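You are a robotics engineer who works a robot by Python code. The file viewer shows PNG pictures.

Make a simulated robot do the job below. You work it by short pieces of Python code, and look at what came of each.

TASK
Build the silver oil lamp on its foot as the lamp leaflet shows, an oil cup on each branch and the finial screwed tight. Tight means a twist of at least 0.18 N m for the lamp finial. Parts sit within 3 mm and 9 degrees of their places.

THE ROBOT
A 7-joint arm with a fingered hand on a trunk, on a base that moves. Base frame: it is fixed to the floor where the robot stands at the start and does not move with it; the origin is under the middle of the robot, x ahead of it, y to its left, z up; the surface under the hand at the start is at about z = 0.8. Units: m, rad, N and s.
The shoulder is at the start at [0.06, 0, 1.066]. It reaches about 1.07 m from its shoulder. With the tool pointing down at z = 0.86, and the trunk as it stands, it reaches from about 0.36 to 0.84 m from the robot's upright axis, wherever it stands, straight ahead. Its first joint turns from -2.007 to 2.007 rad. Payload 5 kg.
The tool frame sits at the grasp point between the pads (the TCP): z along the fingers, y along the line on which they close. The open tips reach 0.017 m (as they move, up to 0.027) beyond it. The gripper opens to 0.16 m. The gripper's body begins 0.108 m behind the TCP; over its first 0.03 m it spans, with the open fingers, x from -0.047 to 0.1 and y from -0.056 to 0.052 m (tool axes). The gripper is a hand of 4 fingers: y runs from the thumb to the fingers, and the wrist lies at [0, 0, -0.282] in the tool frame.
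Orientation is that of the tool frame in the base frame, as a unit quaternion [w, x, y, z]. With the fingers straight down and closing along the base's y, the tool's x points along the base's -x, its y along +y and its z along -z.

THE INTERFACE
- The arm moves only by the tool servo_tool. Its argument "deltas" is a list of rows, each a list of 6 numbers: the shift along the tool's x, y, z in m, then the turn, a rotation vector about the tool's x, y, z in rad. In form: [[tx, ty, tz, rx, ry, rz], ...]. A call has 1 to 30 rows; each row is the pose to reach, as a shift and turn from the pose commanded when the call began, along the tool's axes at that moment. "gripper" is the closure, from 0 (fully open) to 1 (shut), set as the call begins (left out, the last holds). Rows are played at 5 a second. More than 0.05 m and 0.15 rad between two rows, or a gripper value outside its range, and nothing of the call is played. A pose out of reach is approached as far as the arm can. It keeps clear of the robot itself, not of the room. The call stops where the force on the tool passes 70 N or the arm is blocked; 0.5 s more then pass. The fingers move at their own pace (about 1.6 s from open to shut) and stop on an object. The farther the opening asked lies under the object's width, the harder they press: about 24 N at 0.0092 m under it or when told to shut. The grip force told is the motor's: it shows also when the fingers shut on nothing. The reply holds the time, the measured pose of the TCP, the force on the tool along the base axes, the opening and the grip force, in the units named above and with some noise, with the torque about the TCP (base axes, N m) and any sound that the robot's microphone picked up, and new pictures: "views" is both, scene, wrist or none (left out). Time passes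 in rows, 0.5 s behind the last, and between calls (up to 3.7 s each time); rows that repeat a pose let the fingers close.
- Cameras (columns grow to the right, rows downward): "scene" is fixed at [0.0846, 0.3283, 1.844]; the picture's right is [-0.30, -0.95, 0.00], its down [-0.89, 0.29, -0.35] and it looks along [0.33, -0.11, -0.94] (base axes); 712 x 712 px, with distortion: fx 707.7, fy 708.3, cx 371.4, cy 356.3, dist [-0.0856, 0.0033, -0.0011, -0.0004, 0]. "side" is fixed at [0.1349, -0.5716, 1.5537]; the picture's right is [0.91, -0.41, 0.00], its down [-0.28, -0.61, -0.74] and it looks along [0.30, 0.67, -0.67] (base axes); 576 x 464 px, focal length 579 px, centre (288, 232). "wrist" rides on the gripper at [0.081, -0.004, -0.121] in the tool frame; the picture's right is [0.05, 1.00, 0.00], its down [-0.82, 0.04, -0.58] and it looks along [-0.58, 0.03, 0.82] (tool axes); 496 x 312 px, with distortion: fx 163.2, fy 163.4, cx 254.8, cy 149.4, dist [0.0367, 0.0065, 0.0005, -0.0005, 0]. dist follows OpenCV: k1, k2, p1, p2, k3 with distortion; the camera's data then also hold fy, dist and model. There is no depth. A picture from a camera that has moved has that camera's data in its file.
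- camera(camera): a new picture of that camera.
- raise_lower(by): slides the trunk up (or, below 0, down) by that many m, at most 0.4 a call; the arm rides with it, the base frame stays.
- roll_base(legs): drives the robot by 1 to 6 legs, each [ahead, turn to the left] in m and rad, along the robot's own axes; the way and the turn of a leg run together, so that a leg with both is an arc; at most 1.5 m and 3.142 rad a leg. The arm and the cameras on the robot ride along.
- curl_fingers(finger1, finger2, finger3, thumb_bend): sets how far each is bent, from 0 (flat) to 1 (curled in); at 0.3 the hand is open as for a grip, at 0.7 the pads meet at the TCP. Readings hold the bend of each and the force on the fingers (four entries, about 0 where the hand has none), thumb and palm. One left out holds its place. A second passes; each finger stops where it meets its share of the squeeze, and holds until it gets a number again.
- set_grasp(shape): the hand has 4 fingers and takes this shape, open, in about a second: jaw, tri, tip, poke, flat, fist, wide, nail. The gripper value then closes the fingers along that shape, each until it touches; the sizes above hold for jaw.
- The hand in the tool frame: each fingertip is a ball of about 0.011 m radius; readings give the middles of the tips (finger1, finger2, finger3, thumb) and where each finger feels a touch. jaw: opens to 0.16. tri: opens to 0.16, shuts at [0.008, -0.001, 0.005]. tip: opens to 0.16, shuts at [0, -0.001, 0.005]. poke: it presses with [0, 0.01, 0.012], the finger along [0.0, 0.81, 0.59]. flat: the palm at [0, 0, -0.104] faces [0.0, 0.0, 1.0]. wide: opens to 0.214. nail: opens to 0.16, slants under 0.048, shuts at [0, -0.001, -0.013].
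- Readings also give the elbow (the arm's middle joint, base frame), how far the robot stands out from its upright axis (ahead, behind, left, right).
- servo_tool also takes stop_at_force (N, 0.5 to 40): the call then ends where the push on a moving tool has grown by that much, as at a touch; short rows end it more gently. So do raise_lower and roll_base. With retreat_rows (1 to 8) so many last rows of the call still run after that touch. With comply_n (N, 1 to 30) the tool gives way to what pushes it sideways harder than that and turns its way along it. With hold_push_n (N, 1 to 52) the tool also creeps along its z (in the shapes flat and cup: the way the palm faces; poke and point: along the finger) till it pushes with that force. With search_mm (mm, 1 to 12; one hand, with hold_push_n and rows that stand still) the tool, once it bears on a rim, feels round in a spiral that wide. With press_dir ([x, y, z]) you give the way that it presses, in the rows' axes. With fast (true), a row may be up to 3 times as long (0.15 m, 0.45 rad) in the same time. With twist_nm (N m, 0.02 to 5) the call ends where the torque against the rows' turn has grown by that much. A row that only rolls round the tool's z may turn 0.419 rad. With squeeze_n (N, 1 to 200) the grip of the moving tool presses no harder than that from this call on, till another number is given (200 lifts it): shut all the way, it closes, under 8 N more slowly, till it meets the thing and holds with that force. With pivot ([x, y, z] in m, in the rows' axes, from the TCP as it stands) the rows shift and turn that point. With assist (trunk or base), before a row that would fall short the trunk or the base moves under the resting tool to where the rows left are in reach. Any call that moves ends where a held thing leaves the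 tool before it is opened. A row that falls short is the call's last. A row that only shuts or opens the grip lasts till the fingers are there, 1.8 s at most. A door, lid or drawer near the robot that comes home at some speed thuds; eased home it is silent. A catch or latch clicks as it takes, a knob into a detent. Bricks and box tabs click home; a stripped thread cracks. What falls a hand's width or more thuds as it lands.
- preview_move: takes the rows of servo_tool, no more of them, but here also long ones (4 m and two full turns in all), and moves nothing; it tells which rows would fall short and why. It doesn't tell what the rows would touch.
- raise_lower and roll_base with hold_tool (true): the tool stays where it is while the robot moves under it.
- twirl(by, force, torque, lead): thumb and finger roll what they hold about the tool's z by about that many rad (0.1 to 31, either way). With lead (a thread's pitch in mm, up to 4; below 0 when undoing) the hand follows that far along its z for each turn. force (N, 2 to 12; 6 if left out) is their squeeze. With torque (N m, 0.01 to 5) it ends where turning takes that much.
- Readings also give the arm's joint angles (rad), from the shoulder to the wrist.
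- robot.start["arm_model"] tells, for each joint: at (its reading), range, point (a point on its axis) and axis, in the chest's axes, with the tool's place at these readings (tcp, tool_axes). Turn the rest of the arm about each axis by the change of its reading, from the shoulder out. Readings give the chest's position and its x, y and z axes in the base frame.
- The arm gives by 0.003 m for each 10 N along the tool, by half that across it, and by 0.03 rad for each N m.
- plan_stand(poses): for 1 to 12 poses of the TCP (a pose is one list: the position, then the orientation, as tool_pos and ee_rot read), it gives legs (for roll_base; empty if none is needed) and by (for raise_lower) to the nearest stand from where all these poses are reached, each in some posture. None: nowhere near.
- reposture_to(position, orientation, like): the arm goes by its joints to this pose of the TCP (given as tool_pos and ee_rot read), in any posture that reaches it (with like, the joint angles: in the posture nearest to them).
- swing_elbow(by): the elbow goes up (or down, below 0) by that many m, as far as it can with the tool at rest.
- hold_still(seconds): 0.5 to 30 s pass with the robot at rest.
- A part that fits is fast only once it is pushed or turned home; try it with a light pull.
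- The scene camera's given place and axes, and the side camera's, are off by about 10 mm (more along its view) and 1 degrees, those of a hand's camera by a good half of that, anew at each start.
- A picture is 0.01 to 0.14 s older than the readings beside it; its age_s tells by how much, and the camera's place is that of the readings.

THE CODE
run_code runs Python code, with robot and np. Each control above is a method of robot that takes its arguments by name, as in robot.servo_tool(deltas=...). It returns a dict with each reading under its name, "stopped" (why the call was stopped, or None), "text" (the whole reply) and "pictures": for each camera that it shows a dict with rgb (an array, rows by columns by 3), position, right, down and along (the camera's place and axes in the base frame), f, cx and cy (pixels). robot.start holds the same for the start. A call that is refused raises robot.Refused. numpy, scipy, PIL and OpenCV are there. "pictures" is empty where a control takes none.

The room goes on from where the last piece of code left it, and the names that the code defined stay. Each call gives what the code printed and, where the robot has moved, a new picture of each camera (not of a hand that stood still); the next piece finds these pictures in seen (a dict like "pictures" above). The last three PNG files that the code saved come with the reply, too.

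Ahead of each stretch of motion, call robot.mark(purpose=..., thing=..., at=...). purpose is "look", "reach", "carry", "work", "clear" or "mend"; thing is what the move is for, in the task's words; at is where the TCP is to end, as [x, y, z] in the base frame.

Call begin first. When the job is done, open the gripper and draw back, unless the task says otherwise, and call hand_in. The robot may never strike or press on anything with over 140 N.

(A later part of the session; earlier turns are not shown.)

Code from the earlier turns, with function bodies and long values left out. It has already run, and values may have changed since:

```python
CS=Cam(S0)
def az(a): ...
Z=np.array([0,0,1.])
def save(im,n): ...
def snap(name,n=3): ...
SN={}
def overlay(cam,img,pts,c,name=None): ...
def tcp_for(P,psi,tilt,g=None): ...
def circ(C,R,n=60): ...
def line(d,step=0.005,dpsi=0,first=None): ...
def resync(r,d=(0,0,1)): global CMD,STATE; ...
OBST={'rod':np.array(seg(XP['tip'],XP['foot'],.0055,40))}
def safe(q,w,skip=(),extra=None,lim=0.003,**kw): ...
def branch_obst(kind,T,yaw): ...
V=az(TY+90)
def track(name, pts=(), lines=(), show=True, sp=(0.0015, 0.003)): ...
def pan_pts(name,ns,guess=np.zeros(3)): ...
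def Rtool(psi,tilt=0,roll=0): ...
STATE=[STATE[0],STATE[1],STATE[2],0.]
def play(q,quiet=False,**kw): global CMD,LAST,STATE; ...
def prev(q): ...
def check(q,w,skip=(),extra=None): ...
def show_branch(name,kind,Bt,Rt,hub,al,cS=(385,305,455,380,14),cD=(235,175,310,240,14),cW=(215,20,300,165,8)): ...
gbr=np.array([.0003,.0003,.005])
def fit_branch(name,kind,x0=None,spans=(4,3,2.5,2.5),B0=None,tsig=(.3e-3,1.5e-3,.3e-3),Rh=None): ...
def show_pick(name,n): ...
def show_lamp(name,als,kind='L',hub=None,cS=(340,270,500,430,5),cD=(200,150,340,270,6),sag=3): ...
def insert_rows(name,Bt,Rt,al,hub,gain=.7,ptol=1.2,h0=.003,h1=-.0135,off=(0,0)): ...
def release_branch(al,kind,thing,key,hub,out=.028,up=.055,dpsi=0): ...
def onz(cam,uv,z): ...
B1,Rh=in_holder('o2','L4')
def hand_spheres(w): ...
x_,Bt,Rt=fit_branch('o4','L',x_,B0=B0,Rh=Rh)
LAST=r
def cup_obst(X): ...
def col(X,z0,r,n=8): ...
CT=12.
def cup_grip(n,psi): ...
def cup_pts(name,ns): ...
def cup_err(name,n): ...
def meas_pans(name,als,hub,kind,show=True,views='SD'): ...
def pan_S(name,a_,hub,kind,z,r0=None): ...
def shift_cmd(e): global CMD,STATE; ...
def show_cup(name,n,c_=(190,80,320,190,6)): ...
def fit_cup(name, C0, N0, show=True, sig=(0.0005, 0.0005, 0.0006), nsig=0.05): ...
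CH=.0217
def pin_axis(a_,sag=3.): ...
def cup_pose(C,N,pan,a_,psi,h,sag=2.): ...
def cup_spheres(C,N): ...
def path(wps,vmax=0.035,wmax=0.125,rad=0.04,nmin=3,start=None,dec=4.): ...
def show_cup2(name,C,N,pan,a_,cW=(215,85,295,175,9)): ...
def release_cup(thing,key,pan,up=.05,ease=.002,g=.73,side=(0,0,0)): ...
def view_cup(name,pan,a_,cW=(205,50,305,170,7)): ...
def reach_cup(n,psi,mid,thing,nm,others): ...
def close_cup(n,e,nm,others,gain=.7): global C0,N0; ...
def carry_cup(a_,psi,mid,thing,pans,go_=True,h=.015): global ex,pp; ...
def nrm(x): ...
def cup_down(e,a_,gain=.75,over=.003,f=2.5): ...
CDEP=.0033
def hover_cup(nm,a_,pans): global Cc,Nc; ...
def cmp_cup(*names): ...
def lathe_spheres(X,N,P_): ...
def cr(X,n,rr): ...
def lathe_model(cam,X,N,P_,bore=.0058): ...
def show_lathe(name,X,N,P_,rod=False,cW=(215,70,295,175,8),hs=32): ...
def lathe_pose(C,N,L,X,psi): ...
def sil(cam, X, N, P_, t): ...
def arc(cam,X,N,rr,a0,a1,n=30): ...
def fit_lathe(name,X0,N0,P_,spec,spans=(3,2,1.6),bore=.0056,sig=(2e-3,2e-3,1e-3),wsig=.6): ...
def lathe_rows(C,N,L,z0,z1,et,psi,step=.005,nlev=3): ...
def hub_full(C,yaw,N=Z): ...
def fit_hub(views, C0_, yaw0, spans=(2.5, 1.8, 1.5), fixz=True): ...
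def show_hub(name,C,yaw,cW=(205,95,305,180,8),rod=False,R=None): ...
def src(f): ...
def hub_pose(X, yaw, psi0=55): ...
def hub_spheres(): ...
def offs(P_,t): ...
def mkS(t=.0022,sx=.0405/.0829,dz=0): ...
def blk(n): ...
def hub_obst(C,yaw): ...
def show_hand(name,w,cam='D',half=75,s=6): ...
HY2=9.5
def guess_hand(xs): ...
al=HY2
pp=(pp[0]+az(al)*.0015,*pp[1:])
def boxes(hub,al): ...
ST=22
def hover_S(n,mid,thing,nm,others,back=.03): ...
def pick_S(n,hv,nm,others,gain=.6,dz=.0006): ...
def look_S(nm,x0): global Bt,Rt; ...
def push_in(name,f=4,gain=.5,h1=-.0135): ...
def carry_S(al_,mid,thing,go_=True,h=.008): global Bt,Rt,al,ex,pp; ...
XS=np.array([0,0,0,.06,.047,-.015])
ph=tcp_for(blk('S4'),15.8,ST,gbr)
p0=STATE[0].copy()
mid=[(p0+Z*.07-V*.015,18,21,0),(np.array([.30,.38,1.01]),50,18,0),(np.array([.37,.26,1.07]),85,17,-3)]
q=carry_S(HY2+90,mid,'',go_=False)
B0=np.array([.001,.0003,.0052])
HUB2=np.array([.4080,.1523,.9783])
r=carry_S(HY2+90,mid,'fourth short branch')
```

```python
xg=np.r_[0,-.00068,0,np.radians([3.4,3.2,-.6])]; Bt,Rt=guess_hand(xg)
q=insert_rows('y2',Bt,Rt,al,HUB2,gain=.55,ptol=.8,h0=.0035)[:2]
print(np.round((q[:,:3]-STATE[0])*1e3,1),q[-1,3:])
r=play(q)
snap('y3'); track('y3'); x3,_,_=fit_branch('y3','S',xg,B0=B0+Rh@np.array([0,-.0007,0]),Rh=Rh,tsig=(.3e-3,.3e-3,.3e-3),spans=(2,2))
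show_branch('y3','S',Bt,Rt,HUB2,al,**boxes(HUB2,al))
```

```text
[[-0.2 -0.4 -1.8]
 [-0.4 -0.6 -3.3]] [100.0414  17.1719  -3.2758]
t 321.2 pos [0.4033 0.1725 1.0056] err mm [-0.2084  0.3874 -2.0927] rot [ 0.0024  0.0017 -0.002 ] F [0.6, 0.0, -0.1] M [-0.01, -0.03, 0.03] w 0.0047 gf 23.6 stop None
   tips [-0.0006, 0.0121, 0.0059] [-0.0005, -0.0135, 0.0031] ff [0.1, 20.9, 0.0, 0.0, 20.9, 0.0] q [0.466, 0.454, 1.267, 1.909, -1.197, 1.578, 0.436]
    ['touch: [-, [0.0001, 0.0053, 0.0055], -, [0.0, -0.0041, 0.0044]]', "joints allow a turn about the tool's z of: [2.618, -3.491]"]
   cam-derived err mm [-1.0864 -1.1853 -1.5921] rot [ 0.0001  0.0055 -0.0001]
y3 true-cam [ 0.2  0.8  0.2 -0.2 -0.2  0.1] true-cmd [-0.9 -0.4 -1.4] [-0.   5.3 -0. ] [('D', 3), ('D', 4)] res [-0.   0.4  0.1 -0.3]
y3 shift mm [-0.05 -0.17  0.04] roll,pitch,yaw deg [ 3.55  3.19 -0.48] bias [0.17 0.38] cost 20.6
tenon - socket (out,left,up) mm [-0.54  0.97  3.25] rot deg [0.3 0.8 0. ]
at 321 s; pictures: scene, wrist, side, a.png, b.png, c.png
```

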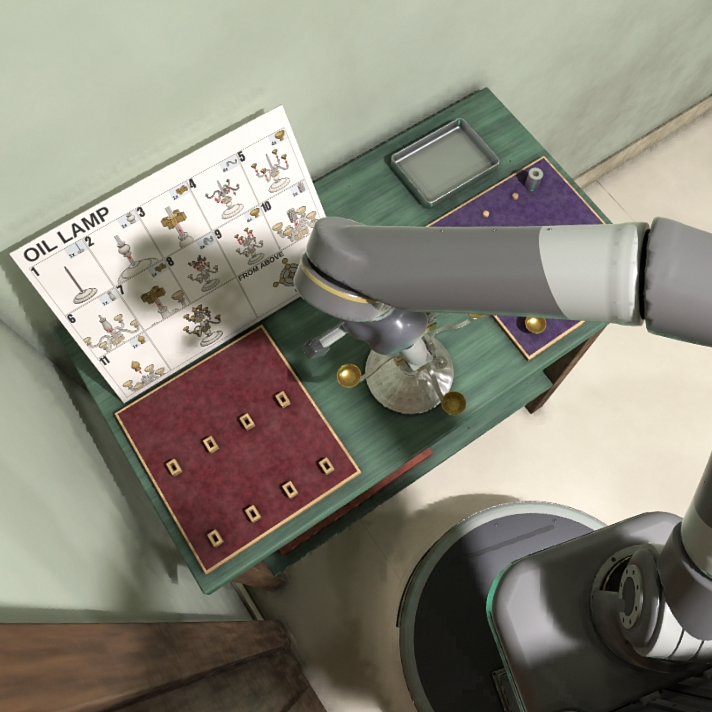

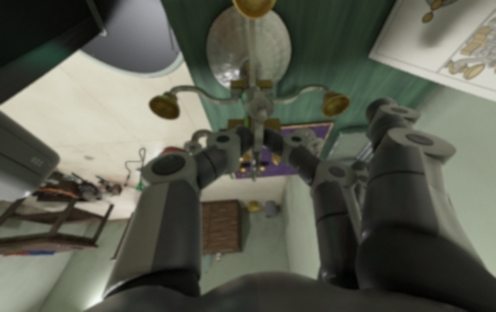

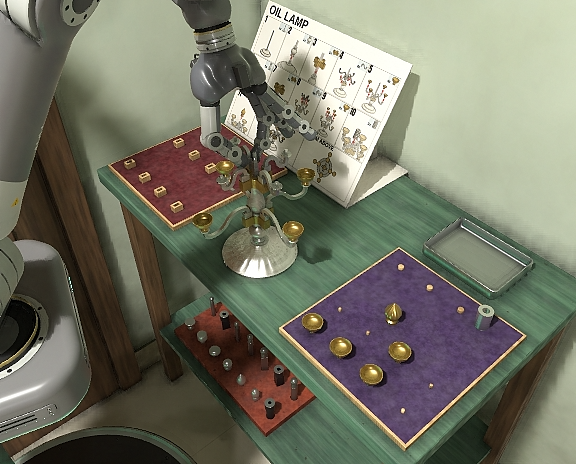

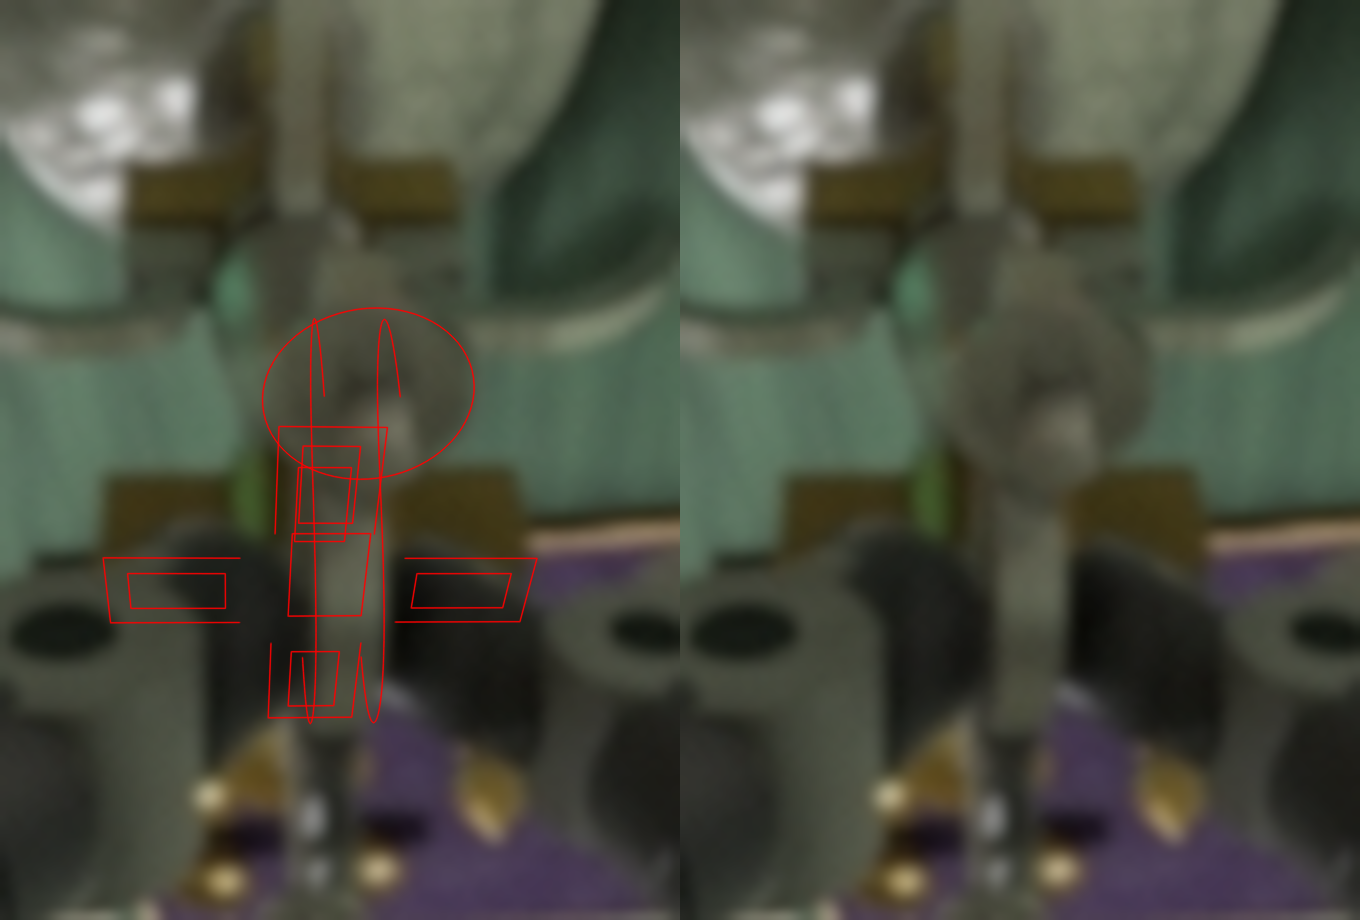

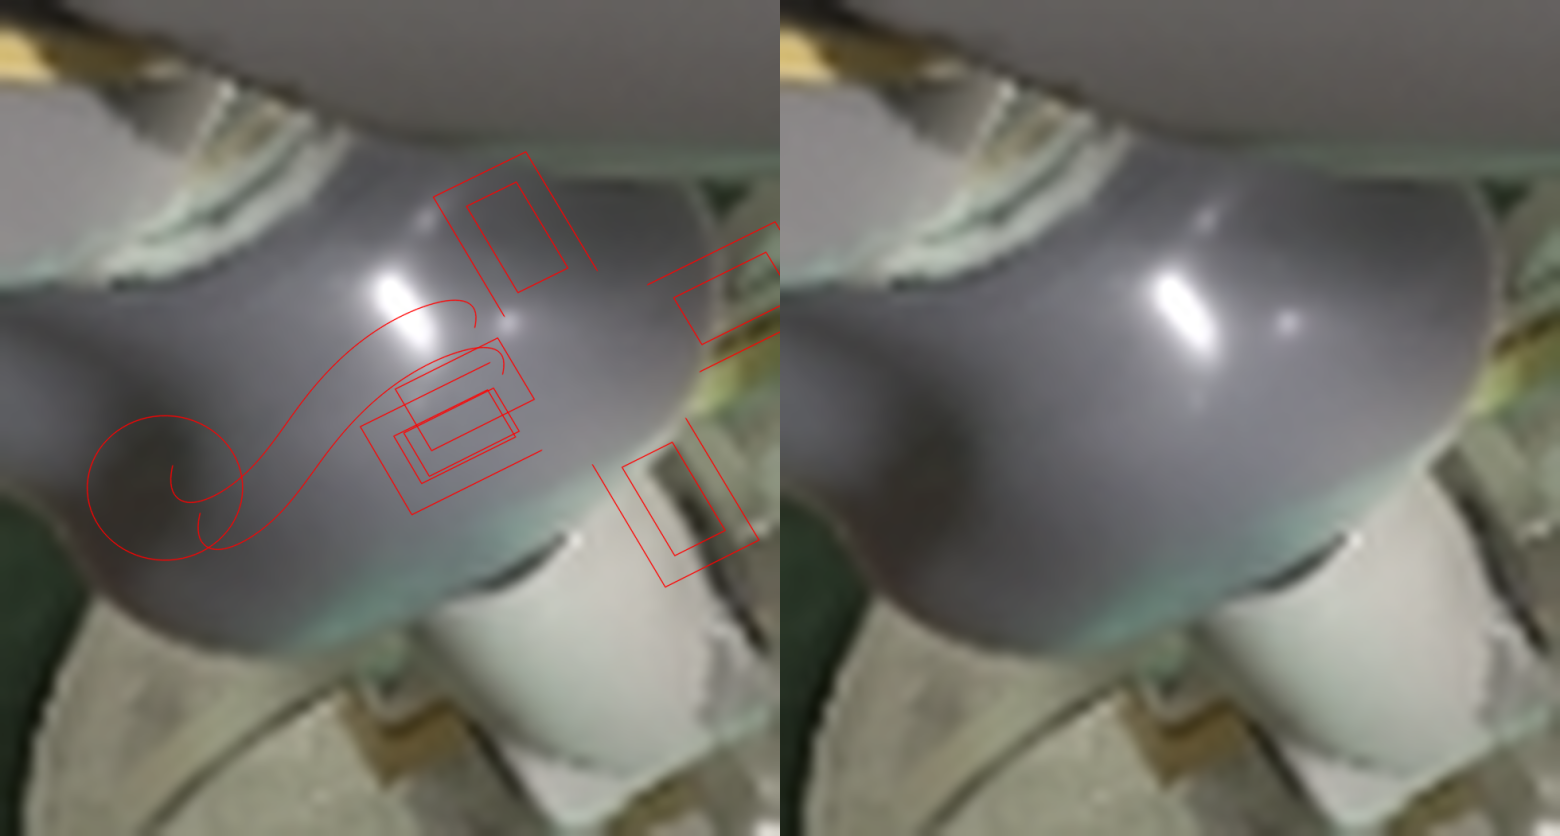

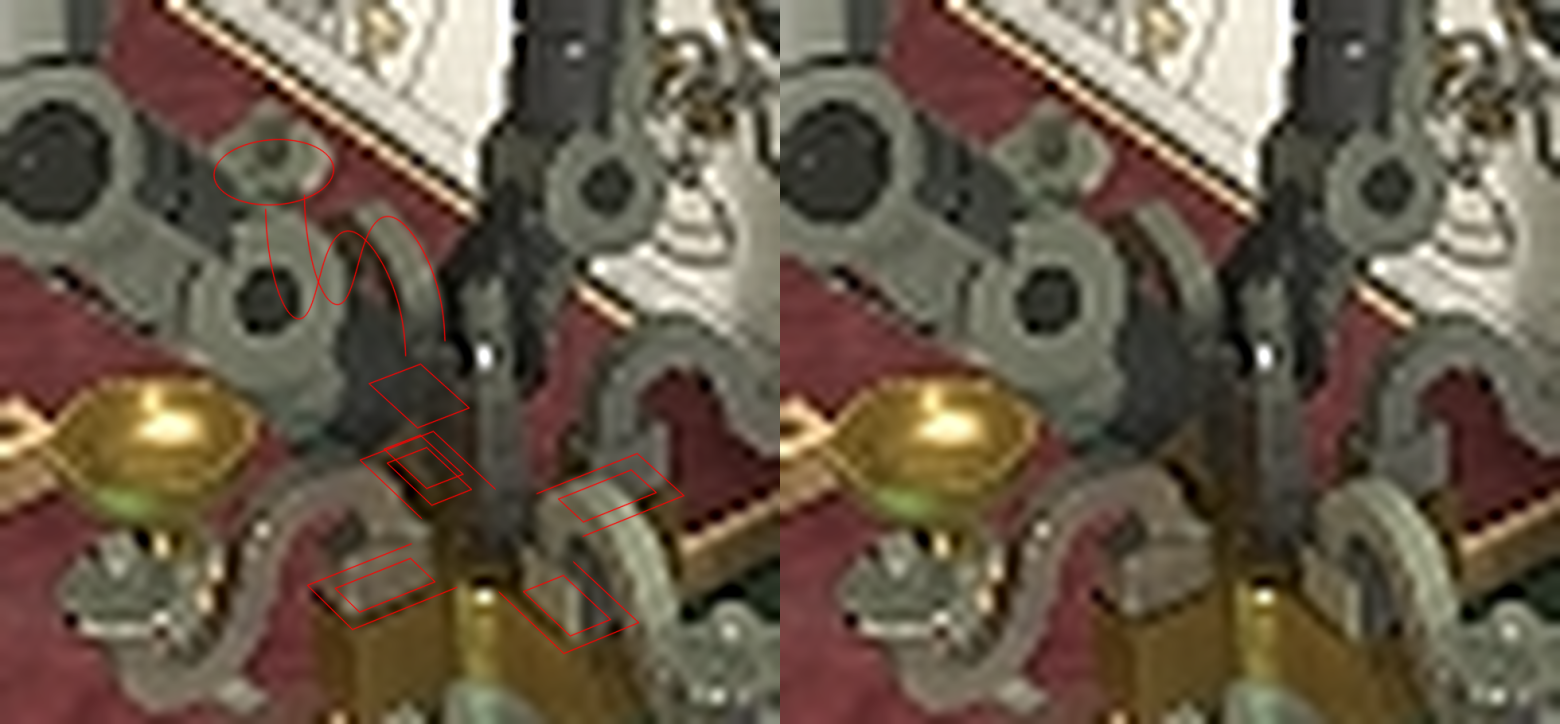

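```python
r=play(line(-Z*.0168,.0033,first=-az(al+90)*.0004+az(al)*.0001),stop_at_force=4)
if r['stopped']: resync(r)
snap('y4'); track('y4'); show_branch('y4','S',Bt,Rt,HUB2,al,**boxes(HUB2,al))
```

```text
t 322.7 pos [0.4019 0.1721 0.991 ] err mm [-1.9864 -0.1772  0.1073] rot [0.0022 0.0021 0.0008] F [0.0, 0.3, 1.1] M [0.0, 0.02, -0.02] w 0.005 gf 23.6 stop None
   tips [-0.0006, 0.0121, 0.0059] [-0.0005, -0.0135, 0.0031] ff [0.0, 22.0, 0.1, 0.1, 21.5, 0.0] q [0.447, 0.473, 1.246, 1.932, -1.21, 1.546, 0.475]
    ['touch: [-, [-0.0002, 0.0053, 0.005], -, [0.0003, -0.0043, 0.0038]]', "joints allow a turn about the tool's z of: [2.618, -3.491]"]
   cam-derived err mm [-0.9146 -1.4714  0.4182] rot [ 0.0001  0.0052 -0.0009]
y4 true-cam [-0.7  0.6 -0.1 -0.1 -0.3  0.1] true-cmd [-1.6 -0.8  0.3] [-0.   4.8 -0.8] [('D', 3), ('D', 4)] res [ 0.4  0.2 -0.3 -0.2]
tenon - socket (out,left,up) mm [ -0.81   1.31 -11.84] rot deg [ 0.3  0.8 -0. ]
at 323 s; pictures: scene, wrist, side, a.png, b.png, c.png
```

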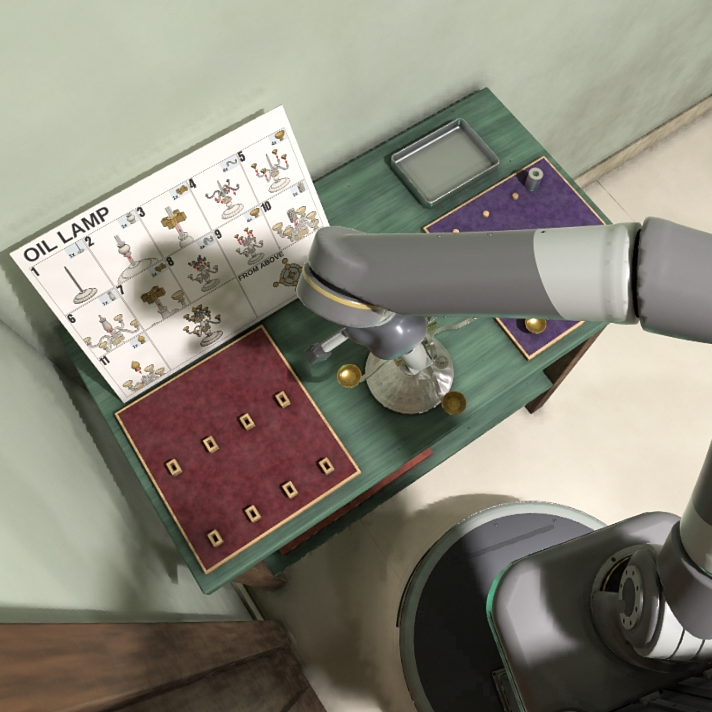

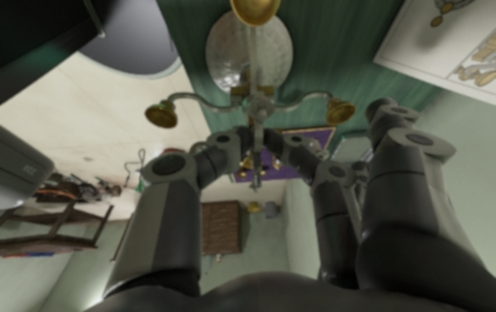

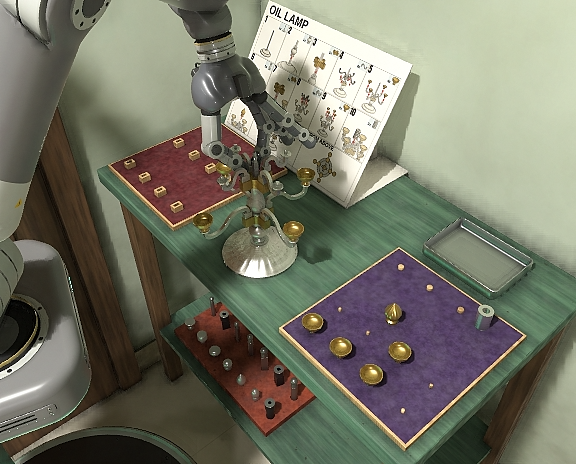

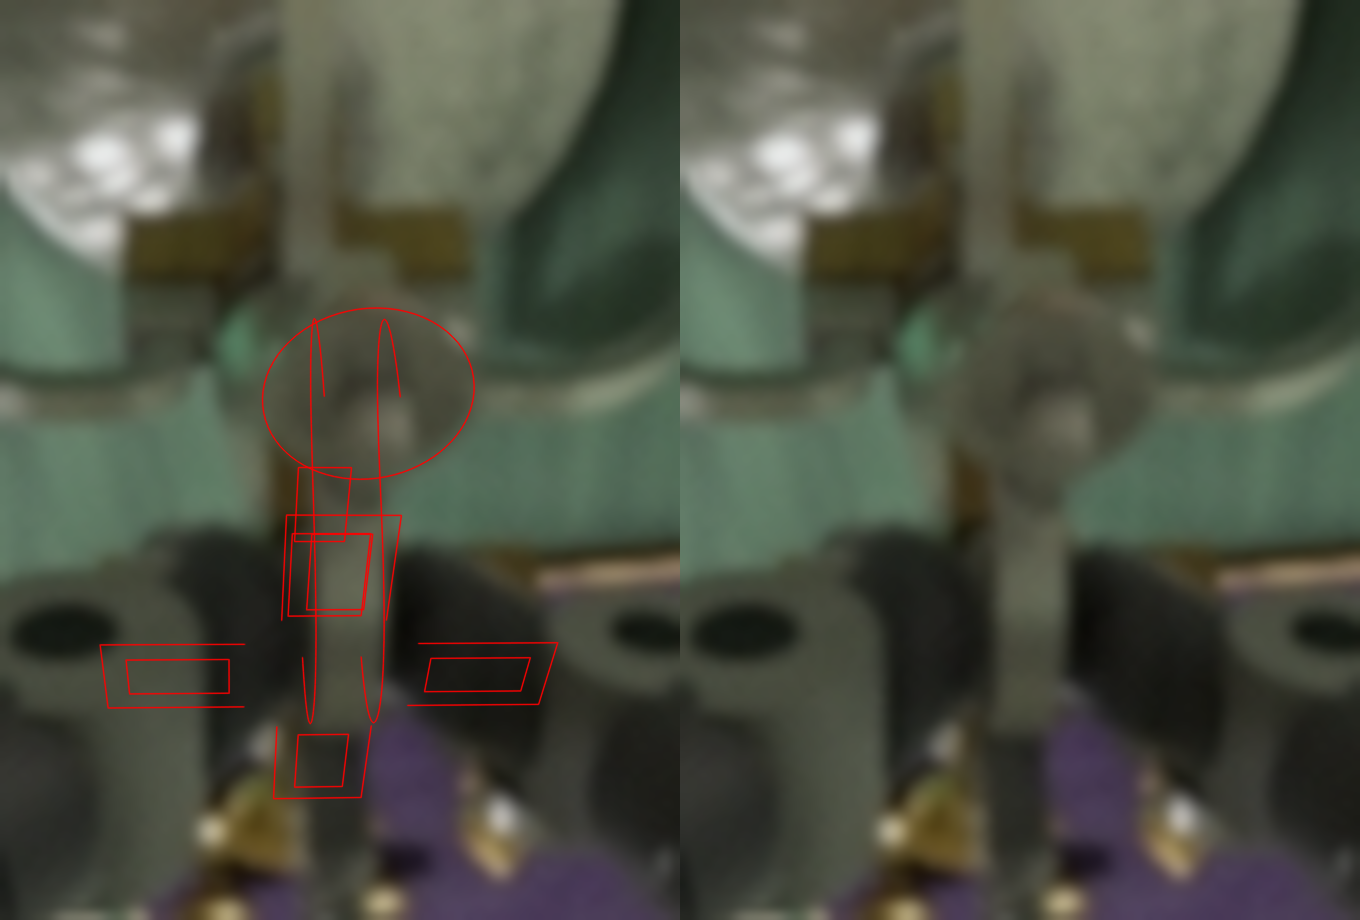

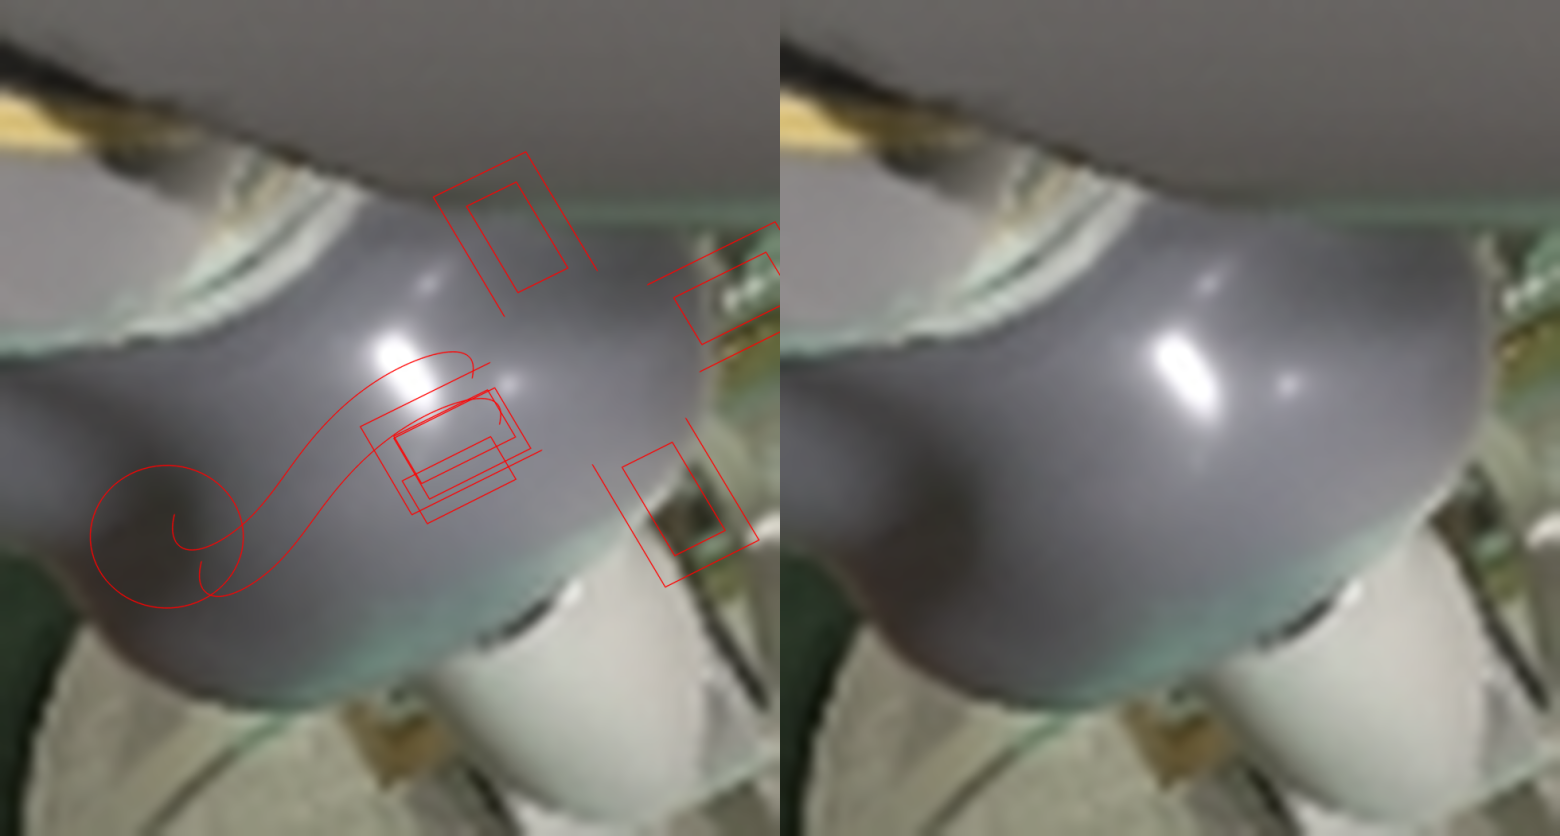

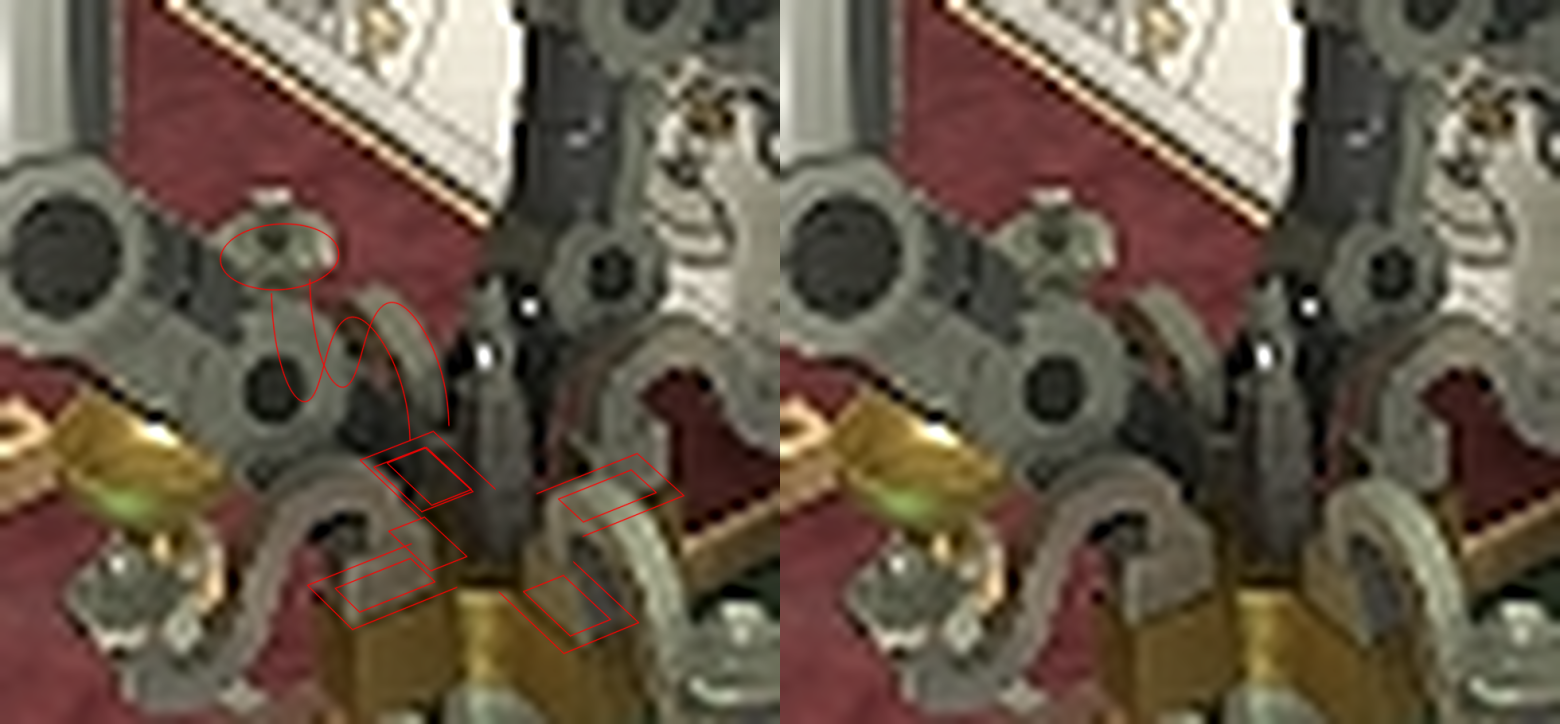

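```python
OBST['T1']=branch_obst('S',HUB2+az(HY2+90)*.0198,HY2+90)
def rng(ok,ps):
    out=[];s=None
    for p_,o in zip(ps,ok):
        if o and s is None: s=p_
        if not o and s is not None: out.append((s,p_-5)); s=None
    if s is not None: out.append((s,ps[-1]))
    return out
ps=list(range(-80,250,5))
def minclear(P_,psi,w,skip,dz=(0,.03,.06)):
    c=check([np.r_[P_+Z*d,psi,CT,0] for d in dz],w,skip=skip); return min([x[0] for x in c.values()]+[.02])
for n,gone in(('c8',()),('c7',()),('c6',()),('c2',()),('c7',('c8',)),('c6',('c8','c7')),('c2',('c8','c7')),('c2',('c8','c7','c6')),('c7',('c2',)),('c8',('c2','c7'))):
    print(n,gone,rng([minclear(cup_grip(n,p_),p_,.043,(n,)+gone)>.008 for p_ in ps],ps))
sv=dict(OBST); ALS=[HY2,HY2+90,HY2+180,HY2-90]
PU={a_:HUB2+az(a_)*.0622+Z*.0162 for a_ in ALS}
for k,a_ in enumerate(ALS): OBST['Q%d'%k]=cup_obst(PU[a_]+Z*(CH-.001))
for k,a_ in enumerate(ALS):
    print(a_,rng([minclear(tcp_for(PU[a_]+Z*(CH-CDEP),p_,CT,gbr),p_,.043,('Q%d'%k,'T%d'%k),dz=(0,.03))>.008 for p_ in ps],ps))
OBST.clear(); OBST.update(sv)
```

```text
c8 () [(-80, -25), (105, 120), (230, 245)]
c7 () [(-80, -20), (140, 155), (230, 245)]
c6 () [(-35, -15), (50, 70), (225, 245)]
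c2 () [(-45, -40), (0, 65)]
c7 ('c8',) [(-80, -20), (140, 165), (230, 245)]
c6 ('c8', 'c7') [(-35, 70), (165, 245)]
c2 ('c8', 'c7') [(-45, -40), (0, 65), (195, 245)]
c2 ('c8', 'c7', 'c6') [(-80, -40), (0, 65), (85, 110), (195, 245)]
c7 ('c2',) [(-80, -20), (50, 65), (140, 155), (230, 245)]
c8 ('c2', 'c7') [(-80, -15), (20, 20), (105, 120), (205, 245)]
9.5 [(5, 80), (130, 190)]
99.5 [(-80, -80), (95, 170), (220, 245)]
189.5 [(-50, 10), (185, 245)]
-80.5 [(-80, -10), (40, 100)]
at 323 s; pictures: none, as the robot has not moved
```

```python
release_branch(al,'S','fourth short branch','T1',HUB2,out=.012,up=.068)
gp=cup_grip('c8',112); mid=[(np.array([.41,.05,1.065]),106,15,0),(np.array([.41,-.065,1.0]),112,CT,0)]
q=path(mid+[(gp+Z*.075,112,CT,0),(gp,112,CT,0)],vmax=.035,wmax=.135,rad=.045,dec=5.5)
print(len(q),prev(q),check(q,.043))
```

```text
9 rows; every row is in reach {'rod': (0.0145, [0.0, 0.026, 0.005], [0.404, 0.172, 0.991]), 'hub2': (0.0047, [0.0, -0.028, 0.005], [0.404, 0.172, 0.991]), 'T0': (0.0029, [0.0, 0.026, 0.005], [0.404, 0.172, 0.991]), 'T2': (0.0026, [0.0, -0.028, 0.005], [0.404, 0.172, 0.991]), 'T1': (0.0084, [0.0, 0.026, 0.005], [0.404, 0.172, 0.991])}
t 325.8 pos [0.4017 0.1841 1.06  ] err mm [-0.2058 -0.0127  1.1073] rot [0.0022 0.0028 0.003 ] F [0.0, 0.1, 0.7] M [-0.01, -0.01, -0.03] w 0.0309 gf 0.1 stop None
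   tips [-0.0002, 0.0248, 0.0061] [-0.0001, -0.0285, 0.0046] ff [0.1, 0.1, 0.0, 0.1, 0.0, 0.0] q [0.401, 0.401, 1.241, 1.787, -1.204, 1.763, 0.283]
    ["joints allow a turn about the tool's z of: [2.793, -3.316]"]
   cam-derived err mm [-2.1099 -1.2885  0.8907] rot [0.0009 0.0026 0.0029]
17 every row is in reach {'c8': (0.0034, [0.0, 0.032, 0.005], [0.411, -0.06, 0.836]), 'K3': (0.0114, [0.032, 0.038, -0.122], [0.411, -0.06, 0.835])}
at 326 s; pictures: scene, wrist, side
```

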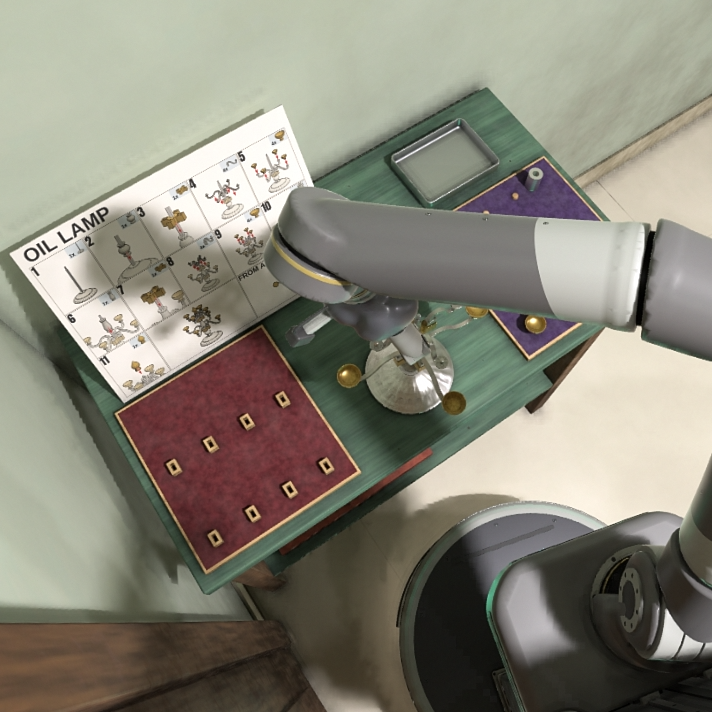

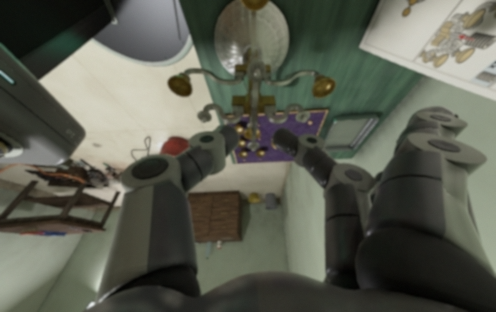

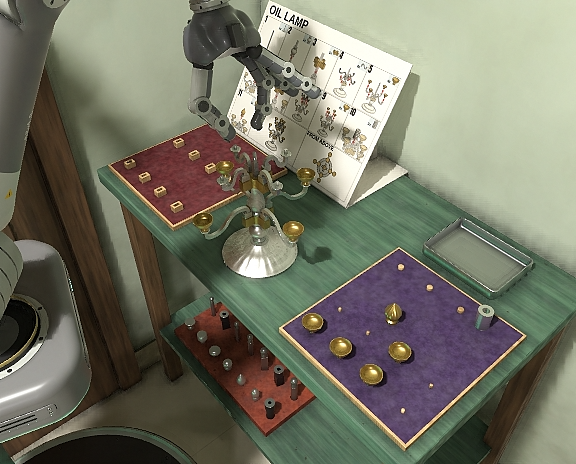

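```python
def reach_cup(n,psi,mid,thing,nm,others):
    gp=cup_grip(n,psi); robot.mark(purpose='reach',thing=thing,at=list(map(float,gp)))
    q=path(mid+[(gp+Z*.075,psi,CT,0),(gp,psi,CT,0)],vmax=.035,wmax=.135,rad=.045,dec=5.5)
    r=safe(q,.043,lim=.002,gripper=.73)
    snap(nm); track(nm,cup_pts(nm,[n]+others)); e=cup_err(nm,n); print('err',np.round(e*1e3,2)); show_cup(nm,n); return e
e=reach_cup('c8',112,mid,'fifth oil cup','z0',[])
show_lamp('z0',ALS,'S',HUB2,cS=(360,270,480,390,6),cD=(210,130,310,220,7))
```

```text
17 rows; every row is in reach {'c8': (0.0034, [0.0, 0.032, 0.005], [0.411, -0.06, 0.836]), 'K3': (0.0114, [0.032, 0.038, -0.122], [0.411, -0.06, 0.835])}
t 329.4 pos [ 0.4111 -0.0604  0.8333] err mm [ 0.0256 -0.2439 -1.6453] rot [-0.0017  0.0026 -0.0023] F [-0.1, -0.8, -0.7] M [0.01, -0.01, -0.01] w 0.0437 gf 0.1 stop None
   tips [0.0002, 0.0323, 0.0077] [-0.0002, -0.0343, 0.004] ff [0.0, 0.0, 0.0, 0.0, 0.0, 0.0] q [0.967, 0.654, 1.121, 2.227, -1.398, 1.049, 0.241]
    ["joints allow a turn about the tool's z of: [5.236, -3.142]"]
   cam-derived err mm [-0.219  -0.9473 -1.766 ] rot [-0.0037  0.0051 -0.0034]
c8 [ 0.9 -0.2] 0.65 0.21
z0 true-cam [-1.   0.4  0.2 -0.4 -0.1 -0. ] true-cmd [-1.2 -0.5 -1.5] [-4.1  5.  -3.4] [('D', 3), ('D', 4)] res [ 0.9 -0.4 -0.7  0.5 -0.1  0. ]
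err [-1.22 -0.54 -1.52]
at 329 s; pictures: scene, wrist, side, a.png, b.png, c.png
```

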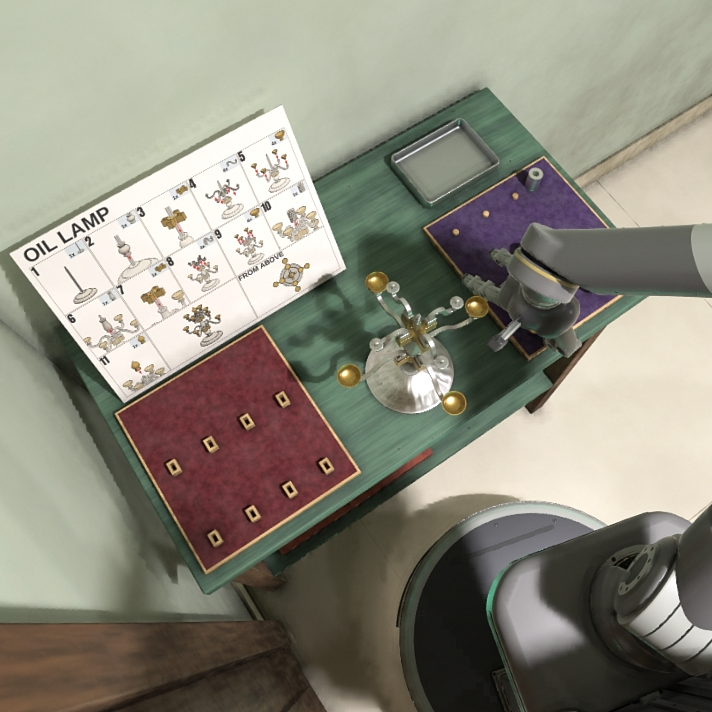

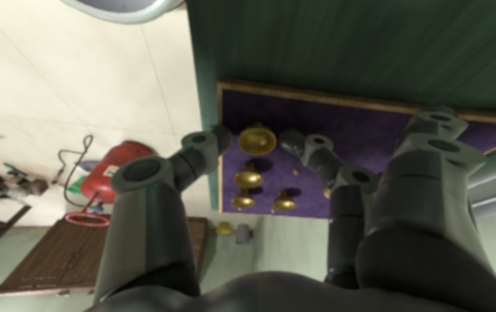

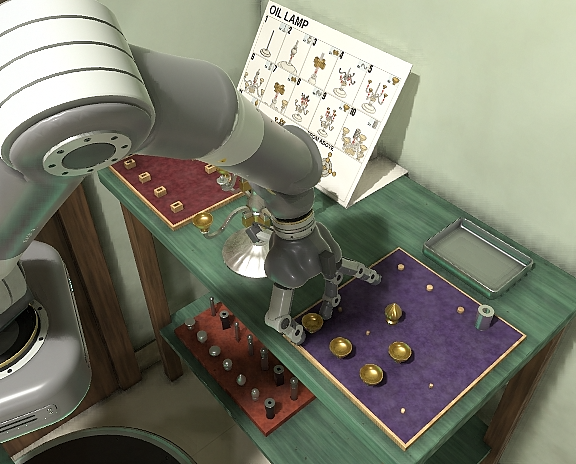

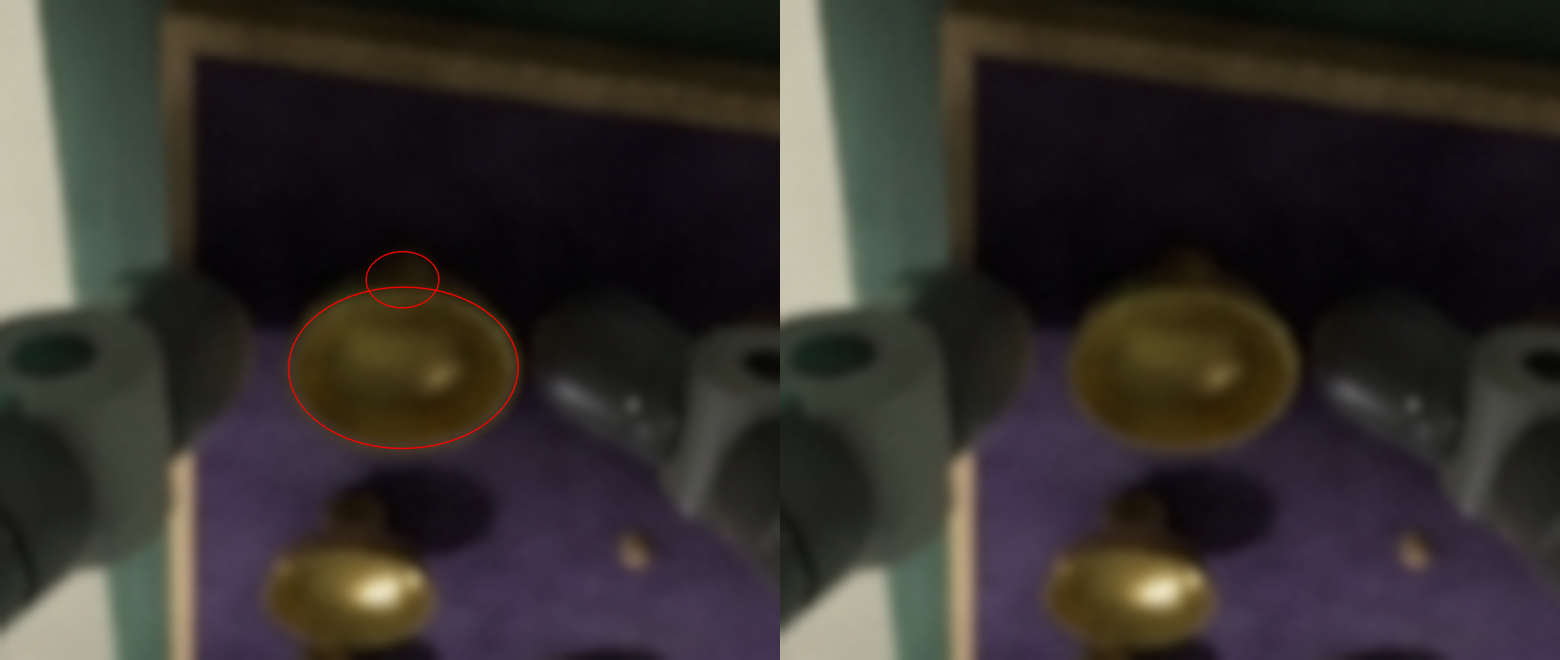

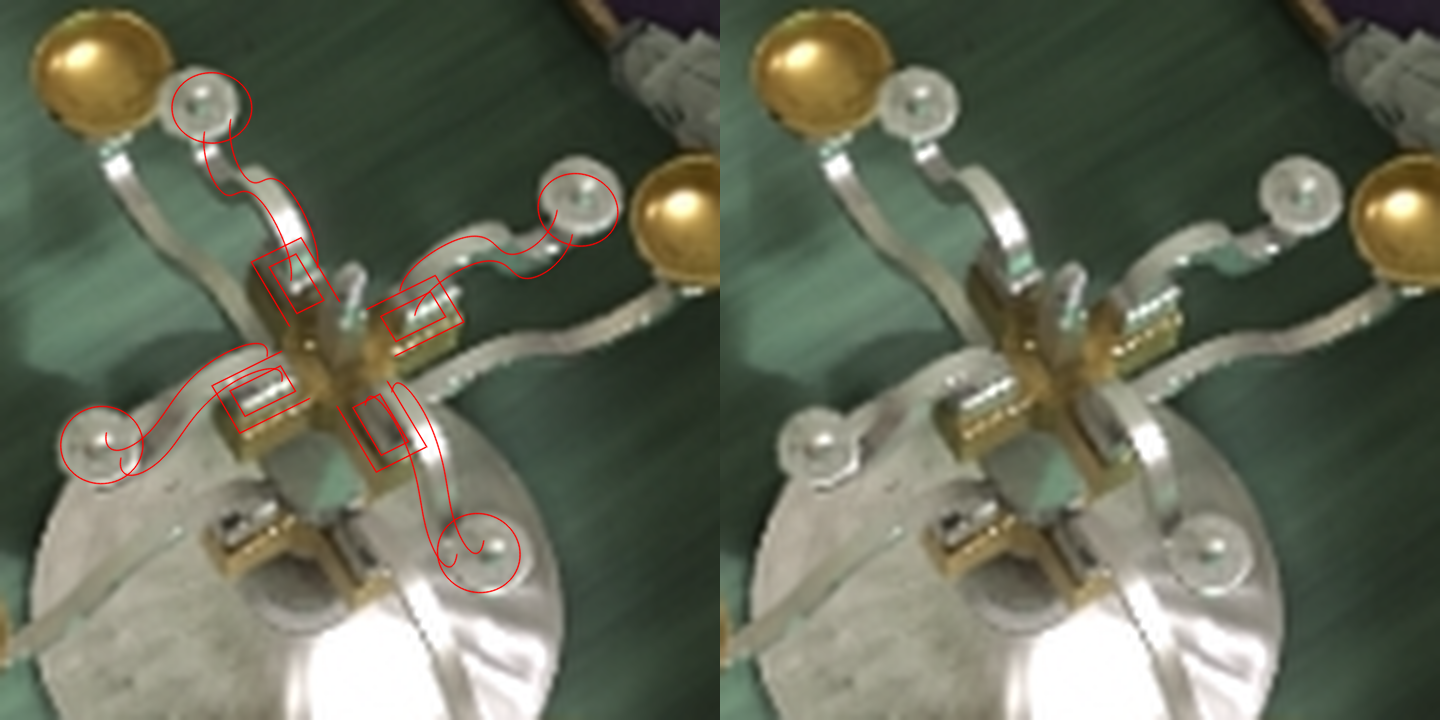

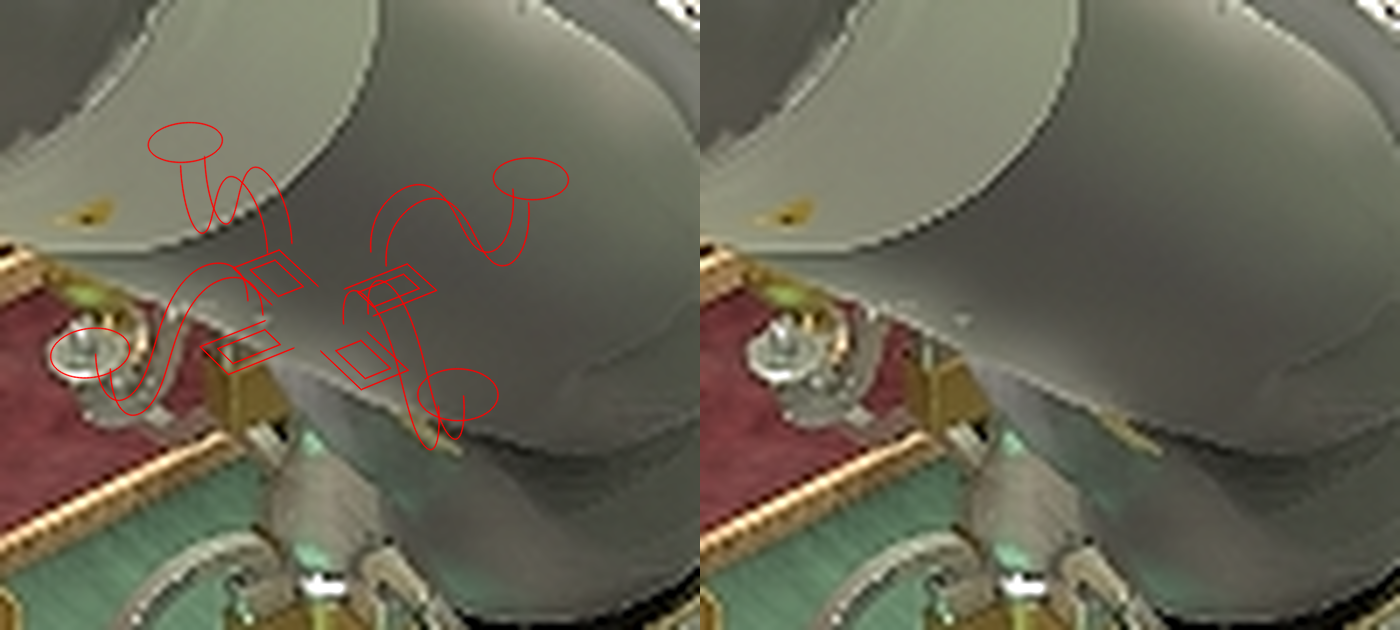

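```python
r=close_cup('c8',e,'z1',[])
SN['mix']={'S':{'rgb':((SN['z0']['S']['rgb'].astype(float)+SN['z1']['S']['rgb'])/2).astype(np.uint8)},'D':SN['y0']['D']}
pm=meas_pans('mix',[HY2,HY2+180,HY2-90],HUB2,'S')
pansU={a_:pan_S('mix',a_,HUB2,'S',.9948,r0=.062) for a_ in ALS}
save(np.hstack([overlay(CS,SN['mix']['S']['rgb'],{'c':circ(pansU[a_],.0091),'p':circ(pansU[a_]+pin_axis(a_)*.007,.002)},(lambda u:(u[0]-12,u[1]-12,u[0]+13,u[1]+13,14))(np.round(CS.proj(pansU[a_])).astype(int))) for a_ in ALS]),'c.png')
```

```text
t 331.1 pos [ 0.4109 -0.0578  0.835 ] err mm [-1.0311  1.9787 -1.007 ] rot [-0.0045  0.0021 -0.0024] F [1.2, -0.2, -0.1] M [0.01, -0.02, -0.02] w 0.0281 gf 11.7 stop None
   tips [0.0003, 0.0231, 0.0057] [0.0001, -0.0262, 0.0033] ff [0.0, 9.7, 0.0, 0.0, 9.4, 0.0] q [0.967, 0.651, 1.124, 2.225, -1.393, 1.051, 0.237]
    ['mean force: [0.05, 0.17, 0.07]', 'touch: [-, [-0.0024, 0.0155, 0.0045], -, [0.0023, -0.0163, 0.0016]]', "joints allow a turn about the tool's z of: [5.236, -3.142]"]
   cam-derived err mm [-1.9012 -0.0793 -1.1281] rot [-0.0044  0.0067 -0.0031]
z1 true-cam [ 0.3  0.7 -0.1  0.1 -0.3  0.2] true-cmd [-1.2  0.8 -0.7] [-4.3  6.4 -2.9] [('D', 3), ('D', 4)] res [ 0.1  0.5 -0.1 -0.5]
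C0 [-1.61  0.66  1.88]
z1 cup shift mm [ 0.12 -0.52 -0.27] roll,pitch deg [0.7 1.4] bias -0.39 cost 8.7 C [-1.4  0.5  2.1]
9.5 S [1.  2.7] 0.11 0.13 | 9.5 D [1.9 4.1] 0.15 0.36 | [0.4697 0.1653 0.9951] r 0.0630 az 11.9 [-0.04 -0.2  -0.21  0.13]
189.5 S [-0.3 -2.1] 0.15 0.24 | 189.5 D [0.3 1.8] 0.59 0.29 | [0.3463 0.1406 0.9968] r 0.0628 az -169.2 [-0.03 -0.11 -0.12  0.07]
-80.5 S [ 2.8 -1.1] 0.23 0.15 | -80.5 D [1.9 0.6] 0.36 0.35 | [0.42   0.0909 0.9956] r 0.0626 az -78.9 [ 0.07  0.3   0.31 -0.18]
pan 9.5 [0.4695 0.1653 0.9948] r 0.0629 az 11.9 0.11 0.13
pan 99.5 [0.3974 0.2131 0.9948] r 0.0617 az 99.8 0.02 0.14
pan 189.5 [0.3468 0.1401 0.9948] r 0.0624 az -168.8 0.14 0.24
pan -80.5 [0.4208 0.0906 0.9948] r 0.0630 az -78.3 0.23 0.15
at 331 s; pictures: scene, wrist, side, b.png, c.png
```

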